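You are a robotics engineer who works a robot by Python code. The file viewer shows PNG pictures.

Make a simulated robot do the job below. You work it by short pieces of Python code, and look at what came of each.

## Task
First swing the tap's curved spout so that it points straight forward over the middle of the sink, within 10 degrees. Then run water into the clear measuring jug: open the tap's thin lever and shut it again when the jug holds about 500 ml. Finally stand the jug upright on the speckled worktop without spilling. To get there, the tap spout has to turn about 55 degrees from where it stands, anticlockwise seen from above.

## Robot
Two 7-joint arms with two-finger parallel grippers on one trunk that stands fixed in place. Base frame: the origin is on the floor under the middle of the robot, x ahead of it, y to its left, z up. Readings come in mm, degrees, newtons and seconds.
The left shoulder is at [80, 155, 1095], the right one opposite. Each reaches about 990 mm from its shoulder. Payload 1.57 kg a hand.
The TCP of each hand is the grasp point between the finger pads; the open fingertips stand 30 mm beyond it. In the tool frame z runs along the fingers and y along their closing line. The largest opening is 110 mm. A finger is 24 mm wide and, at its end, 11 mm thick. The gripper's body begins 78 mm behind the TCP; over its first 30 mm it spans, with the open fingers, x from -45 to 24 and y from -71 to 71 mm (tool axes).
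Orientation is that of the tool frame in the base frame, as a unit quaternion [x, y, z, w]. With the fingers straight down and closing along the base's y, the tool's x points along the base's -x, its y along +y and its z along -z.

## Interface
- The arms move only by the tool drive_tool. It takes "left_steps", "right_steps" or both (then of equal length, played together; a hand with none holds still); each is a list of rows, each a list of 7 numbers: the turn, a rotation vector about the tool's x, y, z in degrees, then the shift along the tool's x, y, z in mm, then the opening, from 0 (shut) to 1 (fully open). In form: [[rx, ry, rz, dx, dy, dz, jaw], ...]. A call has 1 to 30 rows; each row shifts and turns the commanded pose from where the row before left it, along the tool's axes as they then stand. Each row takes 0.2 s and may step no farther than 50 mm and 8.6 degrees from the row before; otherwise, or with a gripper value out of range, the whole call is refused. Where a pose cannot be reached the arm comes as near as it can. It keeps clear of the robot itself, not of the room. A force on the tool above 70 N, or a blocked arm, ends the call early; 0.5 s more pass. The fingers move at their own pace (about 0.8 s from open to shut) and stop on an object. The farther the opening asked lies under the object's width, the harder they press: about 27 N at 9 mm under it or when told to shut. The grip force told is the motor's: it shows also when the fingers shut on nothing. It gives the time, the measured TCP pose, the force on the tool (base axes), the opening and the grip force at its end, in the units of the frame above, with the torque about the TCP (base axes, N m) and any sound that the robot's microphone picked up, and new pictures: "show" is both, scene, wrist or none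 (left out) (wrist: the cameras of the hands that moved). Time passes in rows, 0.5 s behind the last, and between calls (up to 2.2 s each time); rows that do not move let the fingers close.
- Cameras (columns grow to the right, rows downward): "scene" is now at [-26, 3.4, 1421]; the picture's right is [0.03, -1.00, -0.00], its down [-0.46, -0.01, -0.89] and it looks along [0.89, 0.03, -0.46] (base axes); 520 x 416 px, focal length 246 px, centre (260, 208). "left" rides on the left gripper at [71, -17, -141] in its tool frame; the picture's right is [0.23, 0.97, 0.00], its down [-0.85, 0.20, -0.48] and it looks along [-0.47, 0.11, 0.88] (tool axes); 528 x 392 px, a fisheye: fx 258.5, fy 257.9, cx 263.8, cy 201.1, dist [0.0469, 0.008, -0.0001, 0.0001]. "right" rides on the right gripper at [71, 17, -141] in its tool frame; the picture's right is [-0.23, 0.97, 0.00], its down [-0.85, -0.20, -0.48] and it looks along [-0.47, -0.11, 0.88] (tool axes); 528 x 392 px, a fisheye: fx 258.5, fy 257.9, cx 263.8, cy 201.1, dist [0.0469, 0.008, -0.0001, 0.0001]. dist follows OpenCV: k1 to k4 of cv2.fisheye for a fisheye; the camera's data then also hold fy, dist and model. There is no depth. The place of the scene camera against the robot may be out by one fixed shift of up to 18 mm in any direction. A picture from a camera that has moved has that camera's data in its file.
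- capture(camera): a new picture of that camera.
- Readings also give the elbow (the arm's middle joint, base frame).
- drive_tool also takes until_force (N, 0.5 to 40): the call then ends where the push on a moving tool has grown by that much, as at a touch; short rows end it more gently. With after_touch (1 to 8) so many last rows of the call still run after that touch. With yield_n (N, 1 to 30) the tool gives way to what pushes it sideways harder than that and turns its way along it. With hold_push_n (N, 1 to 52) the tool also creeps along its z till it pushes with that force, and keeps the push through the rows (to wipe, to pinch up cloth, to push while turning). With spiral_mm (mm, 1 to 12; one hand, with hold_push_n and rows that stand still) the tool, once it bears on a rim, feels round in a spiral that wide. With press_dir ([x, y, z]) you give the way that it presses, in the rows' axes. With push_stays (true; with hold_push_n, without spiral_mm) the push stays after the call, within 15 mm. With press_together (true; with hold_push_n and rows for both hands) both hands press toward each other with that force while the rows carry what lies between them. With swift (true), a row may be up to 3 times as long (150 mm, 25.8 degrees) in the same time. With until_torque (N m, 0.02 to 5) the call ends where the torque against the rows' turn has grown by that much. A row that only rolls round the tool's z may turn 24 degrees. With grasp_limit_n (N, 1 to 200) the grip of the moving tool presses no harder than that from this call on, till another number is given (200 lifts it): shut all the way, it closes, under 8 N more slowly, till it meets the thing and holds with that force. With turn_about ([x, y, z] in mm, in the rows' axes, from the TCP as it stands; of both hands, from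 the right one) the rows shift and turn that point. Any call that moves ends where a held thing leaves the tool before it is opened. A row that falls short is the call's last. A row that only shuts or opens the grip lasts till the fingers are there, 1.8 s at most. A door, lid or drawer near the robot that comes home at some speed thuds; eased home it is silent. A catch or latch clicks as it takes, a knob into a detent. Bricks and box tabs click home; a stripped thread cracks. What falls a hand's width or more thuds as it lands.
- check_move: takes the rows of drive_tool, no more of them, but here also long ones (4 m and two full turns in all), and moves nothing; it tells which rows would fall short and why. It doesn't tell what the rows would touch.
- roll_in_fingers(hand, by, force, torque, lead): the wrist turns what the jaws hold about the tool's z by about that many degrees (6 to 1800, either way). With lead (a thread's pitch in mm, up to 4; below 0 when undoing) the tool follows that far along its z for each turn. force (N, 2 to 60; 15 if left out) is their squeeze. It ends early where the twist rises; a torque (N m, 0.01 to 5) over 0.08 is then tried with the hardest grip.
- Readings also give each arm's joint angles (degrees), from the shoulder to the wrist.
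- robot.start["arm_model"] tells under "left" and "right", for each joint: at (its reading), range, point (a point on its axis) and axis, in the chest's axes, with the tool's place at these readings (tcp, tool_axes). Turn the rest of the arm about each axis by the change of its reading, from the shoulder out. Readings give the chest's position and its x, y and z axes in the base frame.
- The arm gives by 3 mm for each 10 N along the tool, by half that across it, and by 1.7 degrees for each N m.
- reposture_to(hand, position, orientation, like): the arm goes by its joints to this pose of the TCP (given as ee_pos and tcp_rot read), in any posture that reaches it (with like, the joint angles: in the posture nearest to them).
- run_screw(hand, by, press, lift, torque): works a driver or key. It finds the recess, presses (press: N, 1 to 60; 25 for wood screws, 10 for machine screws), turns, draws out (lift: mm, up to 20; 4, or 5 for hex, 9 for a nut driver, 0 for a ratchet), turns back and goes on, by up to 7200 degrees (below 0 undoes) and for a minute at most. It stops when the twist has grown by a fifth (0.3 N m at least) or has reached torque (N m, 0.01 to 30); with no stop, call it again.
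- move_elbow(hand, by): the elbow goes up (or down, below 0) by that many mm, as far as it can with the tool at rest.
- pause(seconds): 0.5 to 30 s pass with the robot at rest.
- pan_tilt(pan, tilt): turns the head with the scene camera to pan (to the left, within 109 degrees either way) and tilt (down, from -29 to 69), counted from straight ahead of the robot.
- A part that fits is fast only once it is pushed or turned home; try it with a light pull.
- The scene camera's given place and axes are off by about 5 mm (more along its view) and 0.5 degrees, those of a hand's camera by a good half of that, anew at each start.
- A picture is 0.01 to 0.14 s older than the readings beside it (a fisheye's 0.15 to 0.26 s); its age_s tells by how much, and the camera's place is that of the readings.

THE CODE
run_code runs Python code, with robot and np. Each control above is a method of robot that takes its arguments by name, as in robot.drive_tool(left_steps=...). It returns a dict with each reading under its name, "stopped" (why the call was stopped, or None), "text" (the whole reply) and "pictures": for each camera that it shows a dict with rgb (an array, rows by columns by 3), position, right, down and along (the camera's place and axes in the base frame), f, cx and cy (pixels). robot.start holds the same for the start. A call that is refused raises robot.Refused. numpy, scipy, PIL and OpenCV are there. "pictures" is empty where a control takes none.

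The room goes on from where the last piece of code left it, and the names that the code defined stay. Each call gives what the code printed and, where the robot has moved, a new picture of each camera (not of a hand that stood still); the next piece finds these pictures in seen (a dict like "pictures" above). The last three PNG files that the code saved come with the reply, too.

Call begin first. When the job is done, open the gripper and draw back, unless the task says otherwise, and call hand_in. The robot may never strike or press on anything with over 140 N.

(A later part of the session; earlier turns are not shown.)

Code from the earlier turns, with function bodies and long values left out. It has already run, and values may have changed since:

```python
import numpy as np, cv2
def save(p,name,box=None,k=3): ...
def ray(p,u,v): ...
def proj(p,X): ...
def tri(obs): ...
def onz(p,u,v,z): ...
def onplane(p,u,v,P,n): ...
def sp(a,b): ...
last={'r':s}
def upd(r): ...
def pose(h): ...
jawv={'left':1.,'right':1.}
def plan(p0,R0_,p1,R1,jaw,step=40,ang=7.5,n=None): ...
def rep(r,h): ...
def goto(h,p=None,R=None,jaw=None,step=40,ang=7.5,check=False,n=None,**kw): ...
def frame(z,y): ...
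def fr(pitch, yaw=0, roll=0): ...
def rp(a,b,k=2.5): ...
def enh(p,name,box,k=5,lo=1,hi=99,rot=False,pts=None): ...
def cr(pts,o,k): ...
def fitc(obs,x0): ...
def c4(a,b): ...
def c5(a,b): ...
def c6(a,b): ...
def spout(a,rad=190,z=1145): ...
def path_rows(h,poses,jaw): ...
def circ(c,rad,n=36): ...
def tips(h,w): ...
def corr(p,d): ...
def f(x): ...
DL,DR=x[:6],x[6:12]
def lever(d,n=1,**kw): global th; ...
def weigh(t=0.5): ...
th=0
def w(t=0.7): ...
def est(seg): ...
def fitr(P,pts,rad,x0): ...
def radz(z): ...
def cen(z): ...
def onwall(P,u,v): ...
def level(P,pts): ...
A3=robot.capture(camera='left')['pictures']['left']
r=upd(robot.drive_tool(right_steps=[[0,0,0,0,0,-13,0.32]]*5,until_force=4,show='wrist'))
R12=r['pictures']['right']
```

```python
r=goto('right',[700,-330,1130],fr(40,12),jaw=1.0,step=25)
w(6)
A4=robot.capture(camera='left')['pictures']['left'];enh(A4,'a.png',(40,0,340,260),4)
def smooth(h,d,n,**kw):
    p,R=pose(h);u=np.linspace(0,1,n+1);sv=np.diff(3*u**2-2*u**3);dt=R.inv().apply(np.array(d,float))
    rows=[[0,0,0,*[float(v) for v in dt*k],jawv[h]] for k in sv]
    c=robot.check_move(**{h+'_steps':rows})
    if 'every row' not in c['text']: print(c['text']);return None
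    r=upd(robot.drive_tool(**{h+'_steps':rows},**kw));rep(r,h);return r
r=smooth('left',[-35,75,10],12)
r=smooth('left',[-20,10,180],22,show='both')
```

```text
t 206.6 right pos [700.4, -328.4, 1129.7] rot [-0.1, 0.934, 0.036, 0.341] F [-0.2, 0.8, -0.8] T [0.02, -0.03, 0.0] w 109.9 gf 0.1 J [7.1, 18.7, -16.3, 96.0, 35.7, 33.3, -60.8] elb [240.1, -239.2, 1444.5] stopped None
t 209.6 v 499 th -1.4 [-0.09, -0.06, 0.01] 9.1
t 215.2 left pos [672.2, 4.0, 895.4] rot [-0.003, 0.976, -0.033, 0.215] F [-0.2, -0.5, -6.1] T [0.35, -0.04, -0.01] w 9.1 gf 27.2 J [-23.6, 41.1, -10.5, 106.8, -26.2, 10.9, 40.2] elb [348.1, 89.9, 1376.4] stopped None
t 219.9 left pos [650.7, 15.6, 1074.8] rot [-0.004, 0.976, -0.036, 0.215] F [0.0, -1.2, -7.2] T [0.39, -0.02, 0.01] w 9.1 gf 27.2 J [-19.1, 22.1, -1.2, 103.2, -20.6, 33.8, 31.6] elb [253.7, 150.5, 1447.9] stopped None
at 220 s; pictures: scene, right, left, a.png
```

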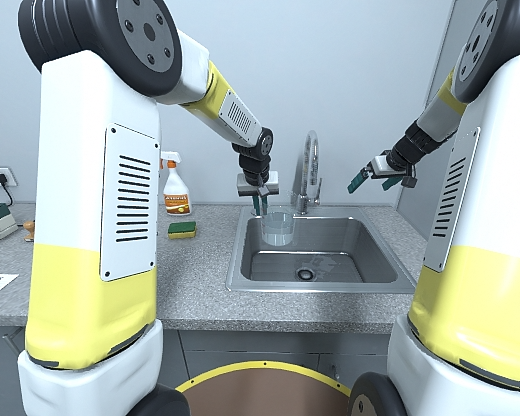

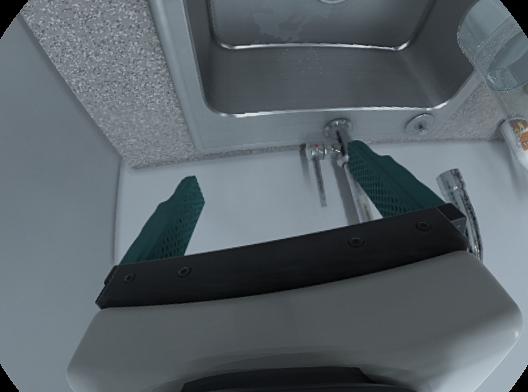

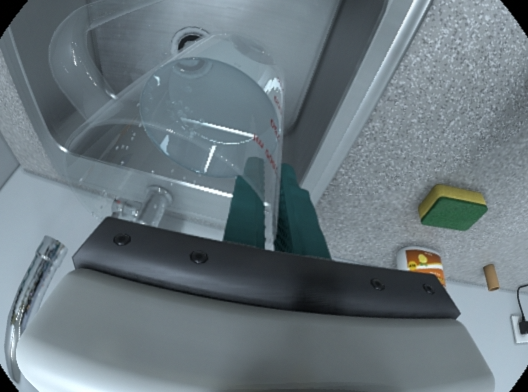

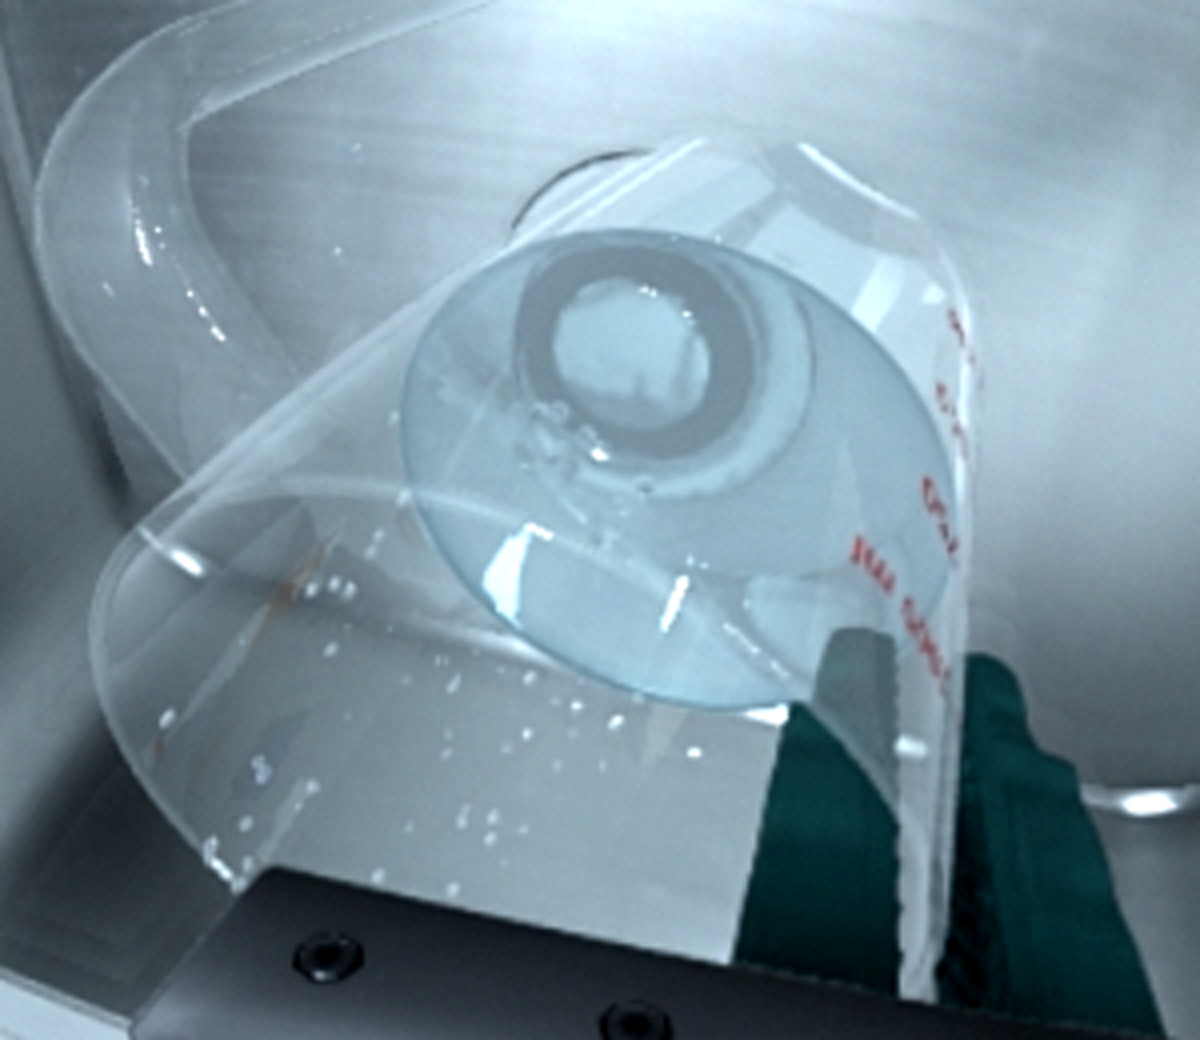

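```python
r=smooth('left',[-55,265,0],28,show='both')
```

```text
t 226.5 left pos [595.6, 280.4, 1076.3] rot [-0.007, 0.976, -0.035, 0.215] F [-0.2, 0.5, -5.9] T [0.37, -0.03, 0.0] w 9.1 gf 26.7 J [16.6, 10.7, 2.2, 112.3, 2.3, 31.6, -17.4] elb [186.7, 242.9, 1461.2] stopped None
at 227 s; pictures: scene, left
```

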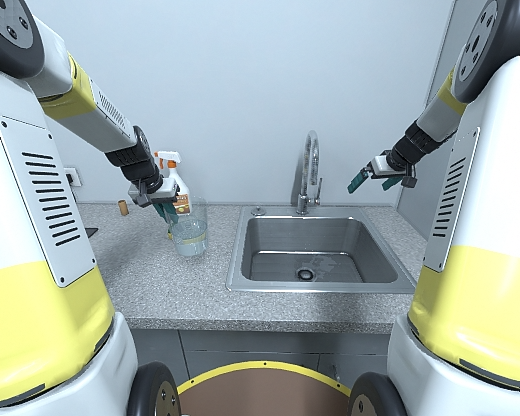

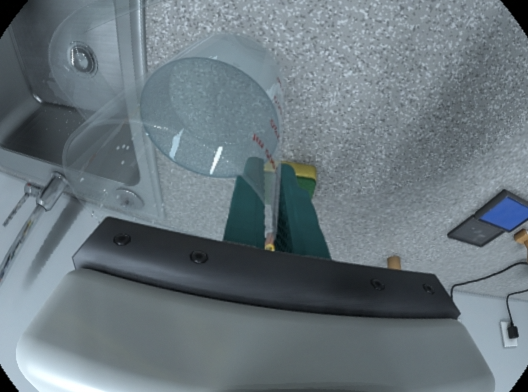

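```python
r=smooth('left',[0,0,-30],8,until_force=4)
p,R=pose('left');dz=R.inv().apply([0,0,-1.])
if not r['stopped']:
    r=upd(robot.drive_tool(left_steps=[[0,0,0,*[float(v) for v in dz*1.5],0]]*28,until_force=3));rep(r,'left')
r=upd(robot.pause(seconds=1.5));print(r['left_mean force'],r['left_ft_torque'],r['left_ee_pos'])
```

```text
t 228.5 left pos [596.7, 278.7, 1044.2] rot [-0.007, 0.976, -0.035, 0.215] F [-0.1, 0.5, -6.7] T [0.36, -0.04, -0.01] w 9.1 gf 27.4 J [17.1, 13.0, 2.2, 114.7, 3.1, 26.9, -18.7] elb [200.8, 252.8, 1460.7] stopped None
t 232.4 left pos [596.0, 279.5, 1023.9] rot [-0.007, 0.976, -0.035, 0.214] F [0.3, 0.3, -6.2] T [0.32, -0.03, 0.03] w 9.1 gf 27.4 J [17.7, 14.9, 2.3, 116.0, 3.7, 23.8, -19.8] elb [212.1, 253.0, 1450.4] stopped stopped in row 17 (left hand): the force on the tool changed by as much as was asked; the commanded pose now lies on the row's line, as far along as the tool got
[0.27, 0.16, -5.69] [0.33, 0.02, 0.01] [596.2, 279.5, 1023.3]
at 234 s; pictures: scene, left
```

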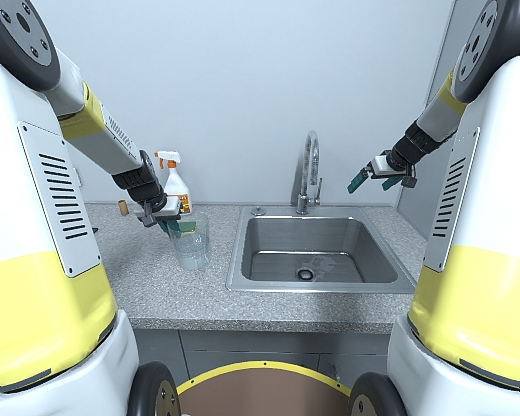

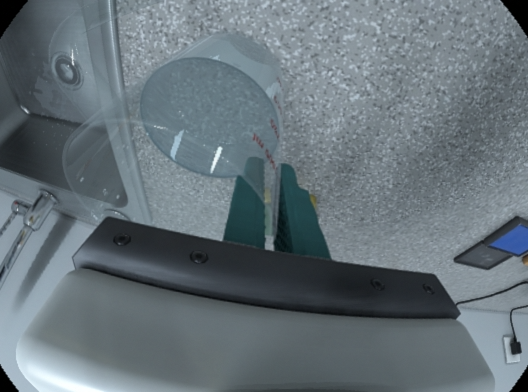

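```python
for i in range(8):
    r=upd(robot.drive_tool(left_steps=[[0,0,0,*[float(v) for v in dz*0.7],0]]))
    r=upd(robot.pause(seconds=1));print(r['left_mean force'],r['left_ft_torque'],r['left_ee_pos'],r['left_grip_width'])
    if r['left_mean force'][2]>-0.7: break
```

```text
[-0.09, -0.46, -4.89] [0.29, 0.09, 0.0] [596.4, 279.8, 1023.2] 9.1
[-0.3, -0.84, -1.54] [0.23, 0.13, 0.03] [596.5, 280.0, 1023.1] 9.1
[0.22, -0.51, -0.62] [0.23, 0.1, 0.01] [596.5, 280.0, 1023.1] 9.1
at 238 s; pictures: scene
```

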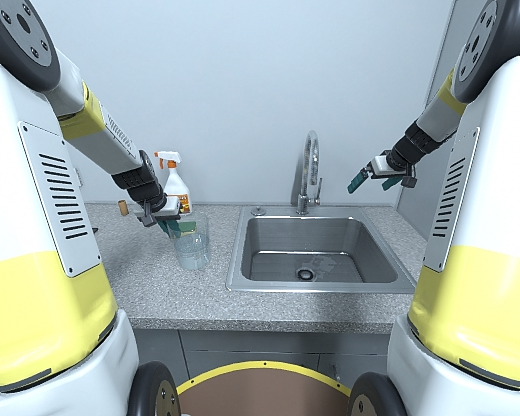

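```python
r=upd(robot.drive_tool(left_steps=[[0,0,0,0,0,0,j] for j in (0.06,0.09,0.12,0.15,0.19,0.24,0.3,0.36,0.4,0.4,0.4)],show='wrist'));jawv['left']=0.4;rep(r,'left')
enh(r['pictures']['left'],'a.png',(40,0,400,260),3)
r=upd(robot.pause(seconds=1));print(r['left_mean force'])
if np.linalg.norm(r['left_mean force'])<1:
    r=upd(robot.drive_tool(left_steps=[[0,0,0,0,0,-10,0.4]]*12,until_force=2.5,show='both'));rep(r,'left')
```

```text
t 242.2 left pos [595.8, 279.1, 1023.5] rot [-0.009, 0.976, -0.038, 0.214] F [-0.1, 0.6, 0.4] T [0.01, 0.0, 0.01] w 44.2 gf 0.0 J [18.0, 15.1, 2.5, 115.7, 4.1, 24.3, -20.0] elb [214.3, 254.3, 1450.6] stopped None
[-0.02, -0.23, -0.08]
t 248.8 left pos [546.6, 287.5, 1129.3] rot [-0.008, 0.976, -0.033, 0.216] F [0.0, -0.4, 0.4] T [-0.02, 0.02, 0.01] w 44.2 gf 0.1 J [17.8, 0.8, 1.6, 114.8, 3.5, 39.0, -19.6] elb [122.0, 228.0, 1480.4] stopped None
at 249 s; pictures: scene, left, a.png
```

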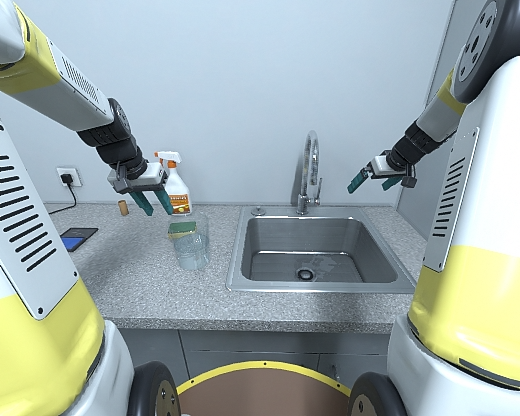

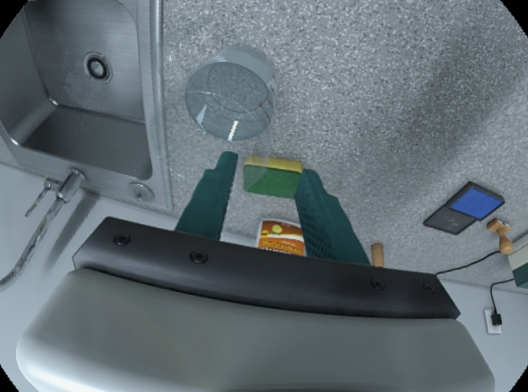

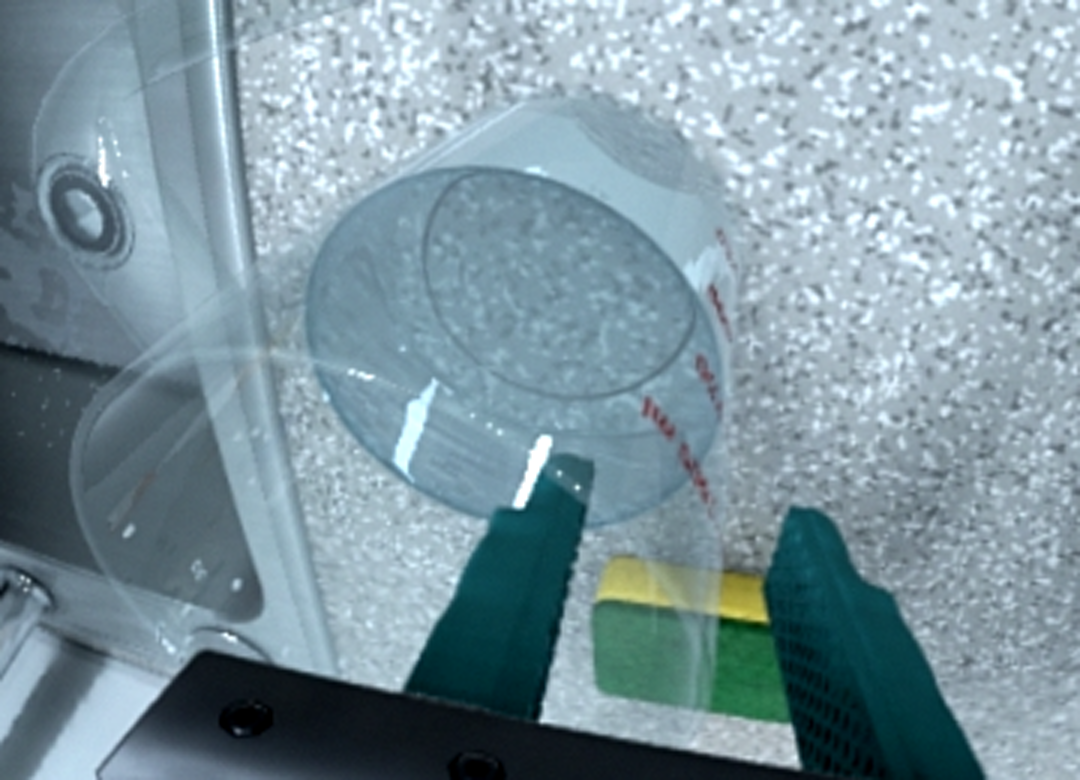

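```python
r=goto('left',[500,360,1140],fr(30,-25),jaw=1.0,step=25)
c=goto('left',[495,370,1030],fr(38,-50),check=True,step=25)
if 'every row' in c['text']:
    r=goto('left',[495,370,1030],fr(38,-50),step=25,ang=5,show='both')
    Z=r['pictures']['left'];u,v=proj(Z,[597,224,985])[0].astype(int)
    enh(Z,'a.png',(max(u-90,0),max(v-90,0),u+90,v+90),6,rot=True)
    save(r['pictures']['scene'],'b.png',(150,110,430,310),4)
```

```text
t 250.0 left pos [499.3, 360.3, 1140.9] rot [0.212, 0.942, -0.057, 0.256] F [0.1, 0.6, 0.7] T [-0.01, 0.01, 0.01] w 109.9 gf 0.1 J [27.1, -0.2, -7.9, 112.8, 25.2, 49.7, -76.2] elb [109.7, 239.2, 1478.1] stopped None
every row is in reach
t 251.7 left pos [494.5, 369.6, 1028.7] rot [0.398, 0.858, -0.137, 0.293] F [0.2, -0.4, 0.6] T [0.03, -0.02, 0.0] w 109.9 gf 0.0 J [36.6, 15.9, -8.7, 113.3, 41.7, 56.2, -122.2] elb [193.8, 303.6, 1443.7] stopped None
at 252 s; pictures: scene, left, a.png, b.png
```

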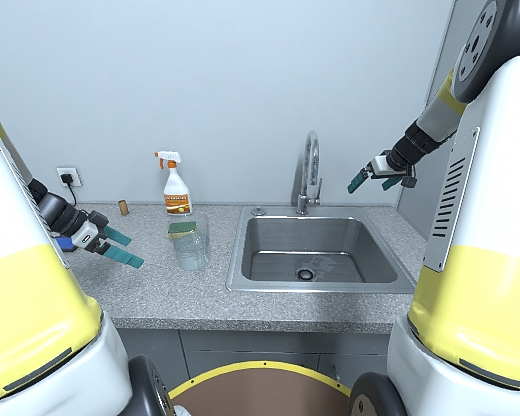

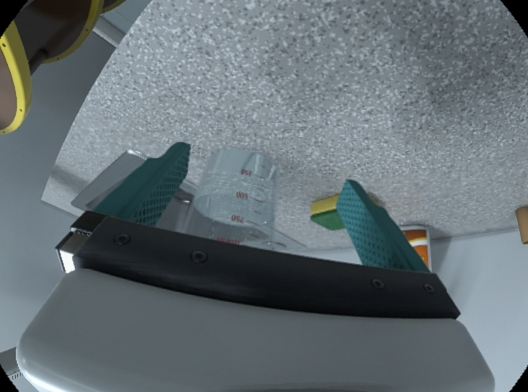

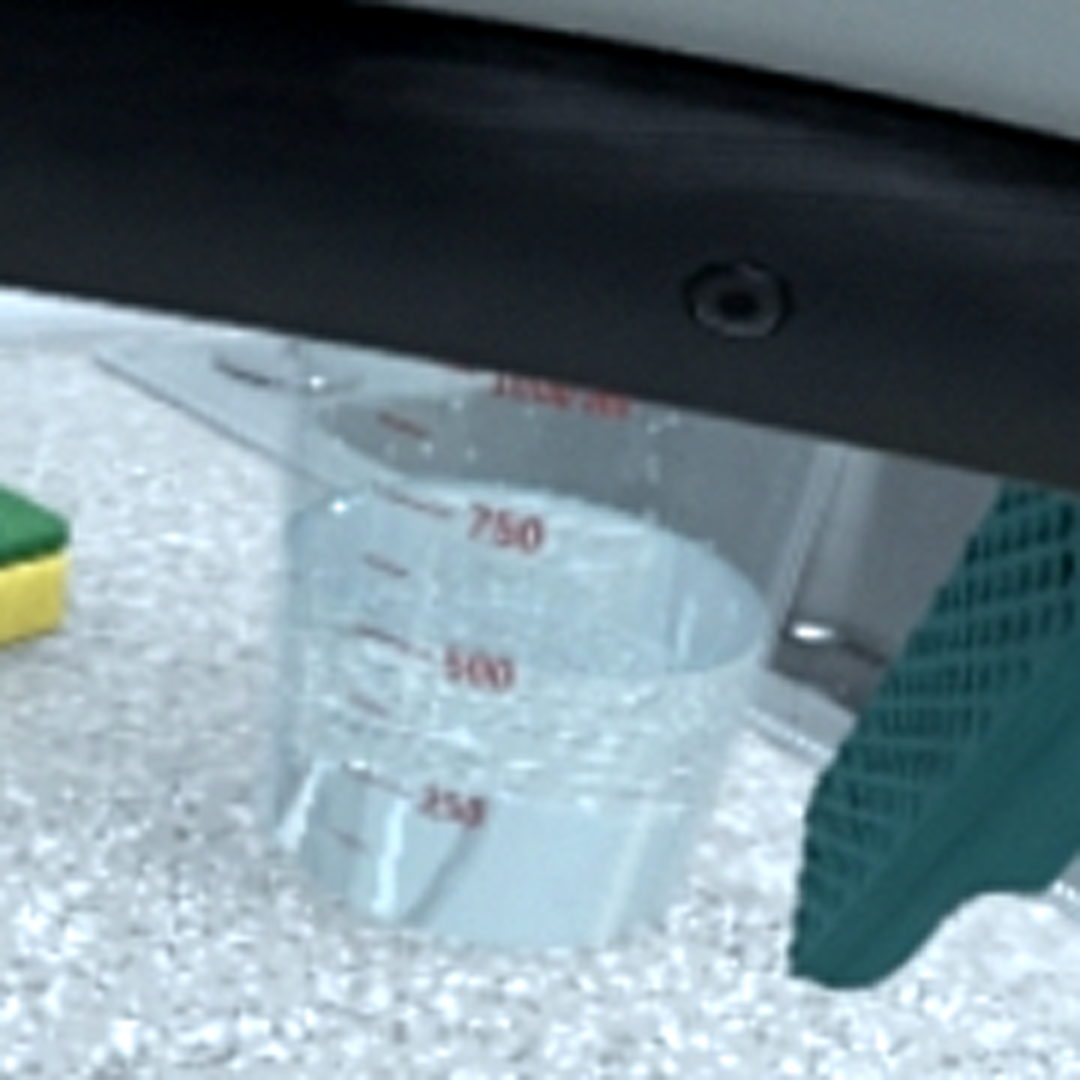

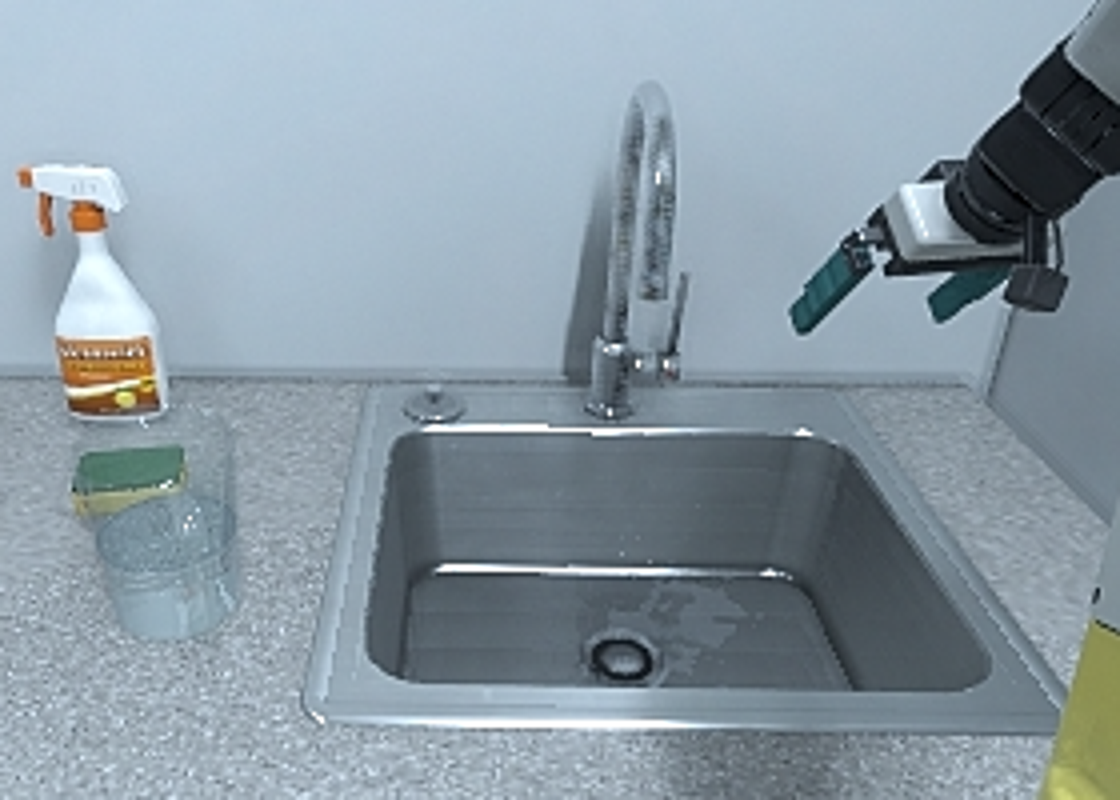

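```python
r=goto('left',[490,340,1220],fr(20,-20),step=30)
r=goto('right',[590,-330,1220],fr(25,10),step=30,show='both')
```

```text
t 253.7 left pos [489.2, 342.0, 1221.3] rot [0.172, 0.97, -0.031, 0.167] F [-0.4, 0.0, 0.1] T [0.01, -0.03, 0.03] w 109.9 gf 0.0 J [21.1, -3.5, -4.0, 101.2, 6.5, 64.7, -48.6] elb [92.3, 226.5, 1482.7] stopped None
t 255.3 right pos [590.8, -331.7, 1221.1] rot [-0.084, 0.972, 0.02, 0.217] F [-0.4, -0.1, 0.4] T [0.01, -0.02, 0.01] w 109.9 gf 0.1 J [-3.6, 6.4, -24.6, 92.5, 8.6, 57.2, -35.2] elb [160.3, -227.6, 1471.6] stopped None
at 255 s; pictures: scene, right, left
```

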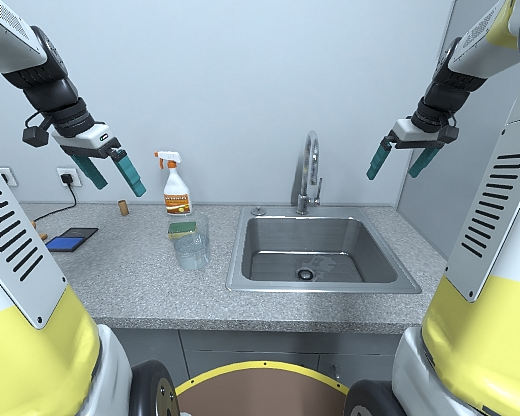

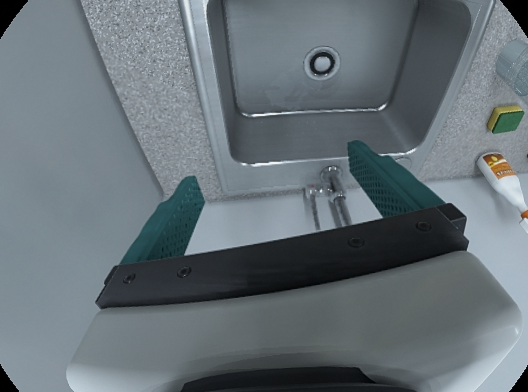

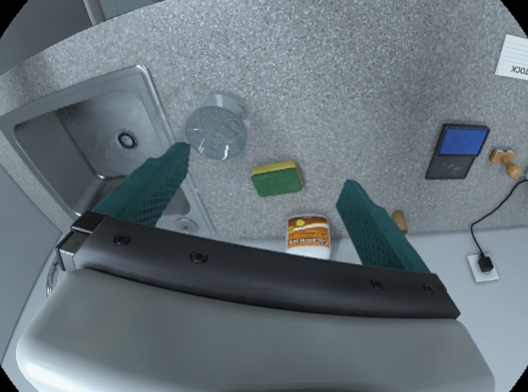

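Request:
hand_in()

```text
Handed in.
```

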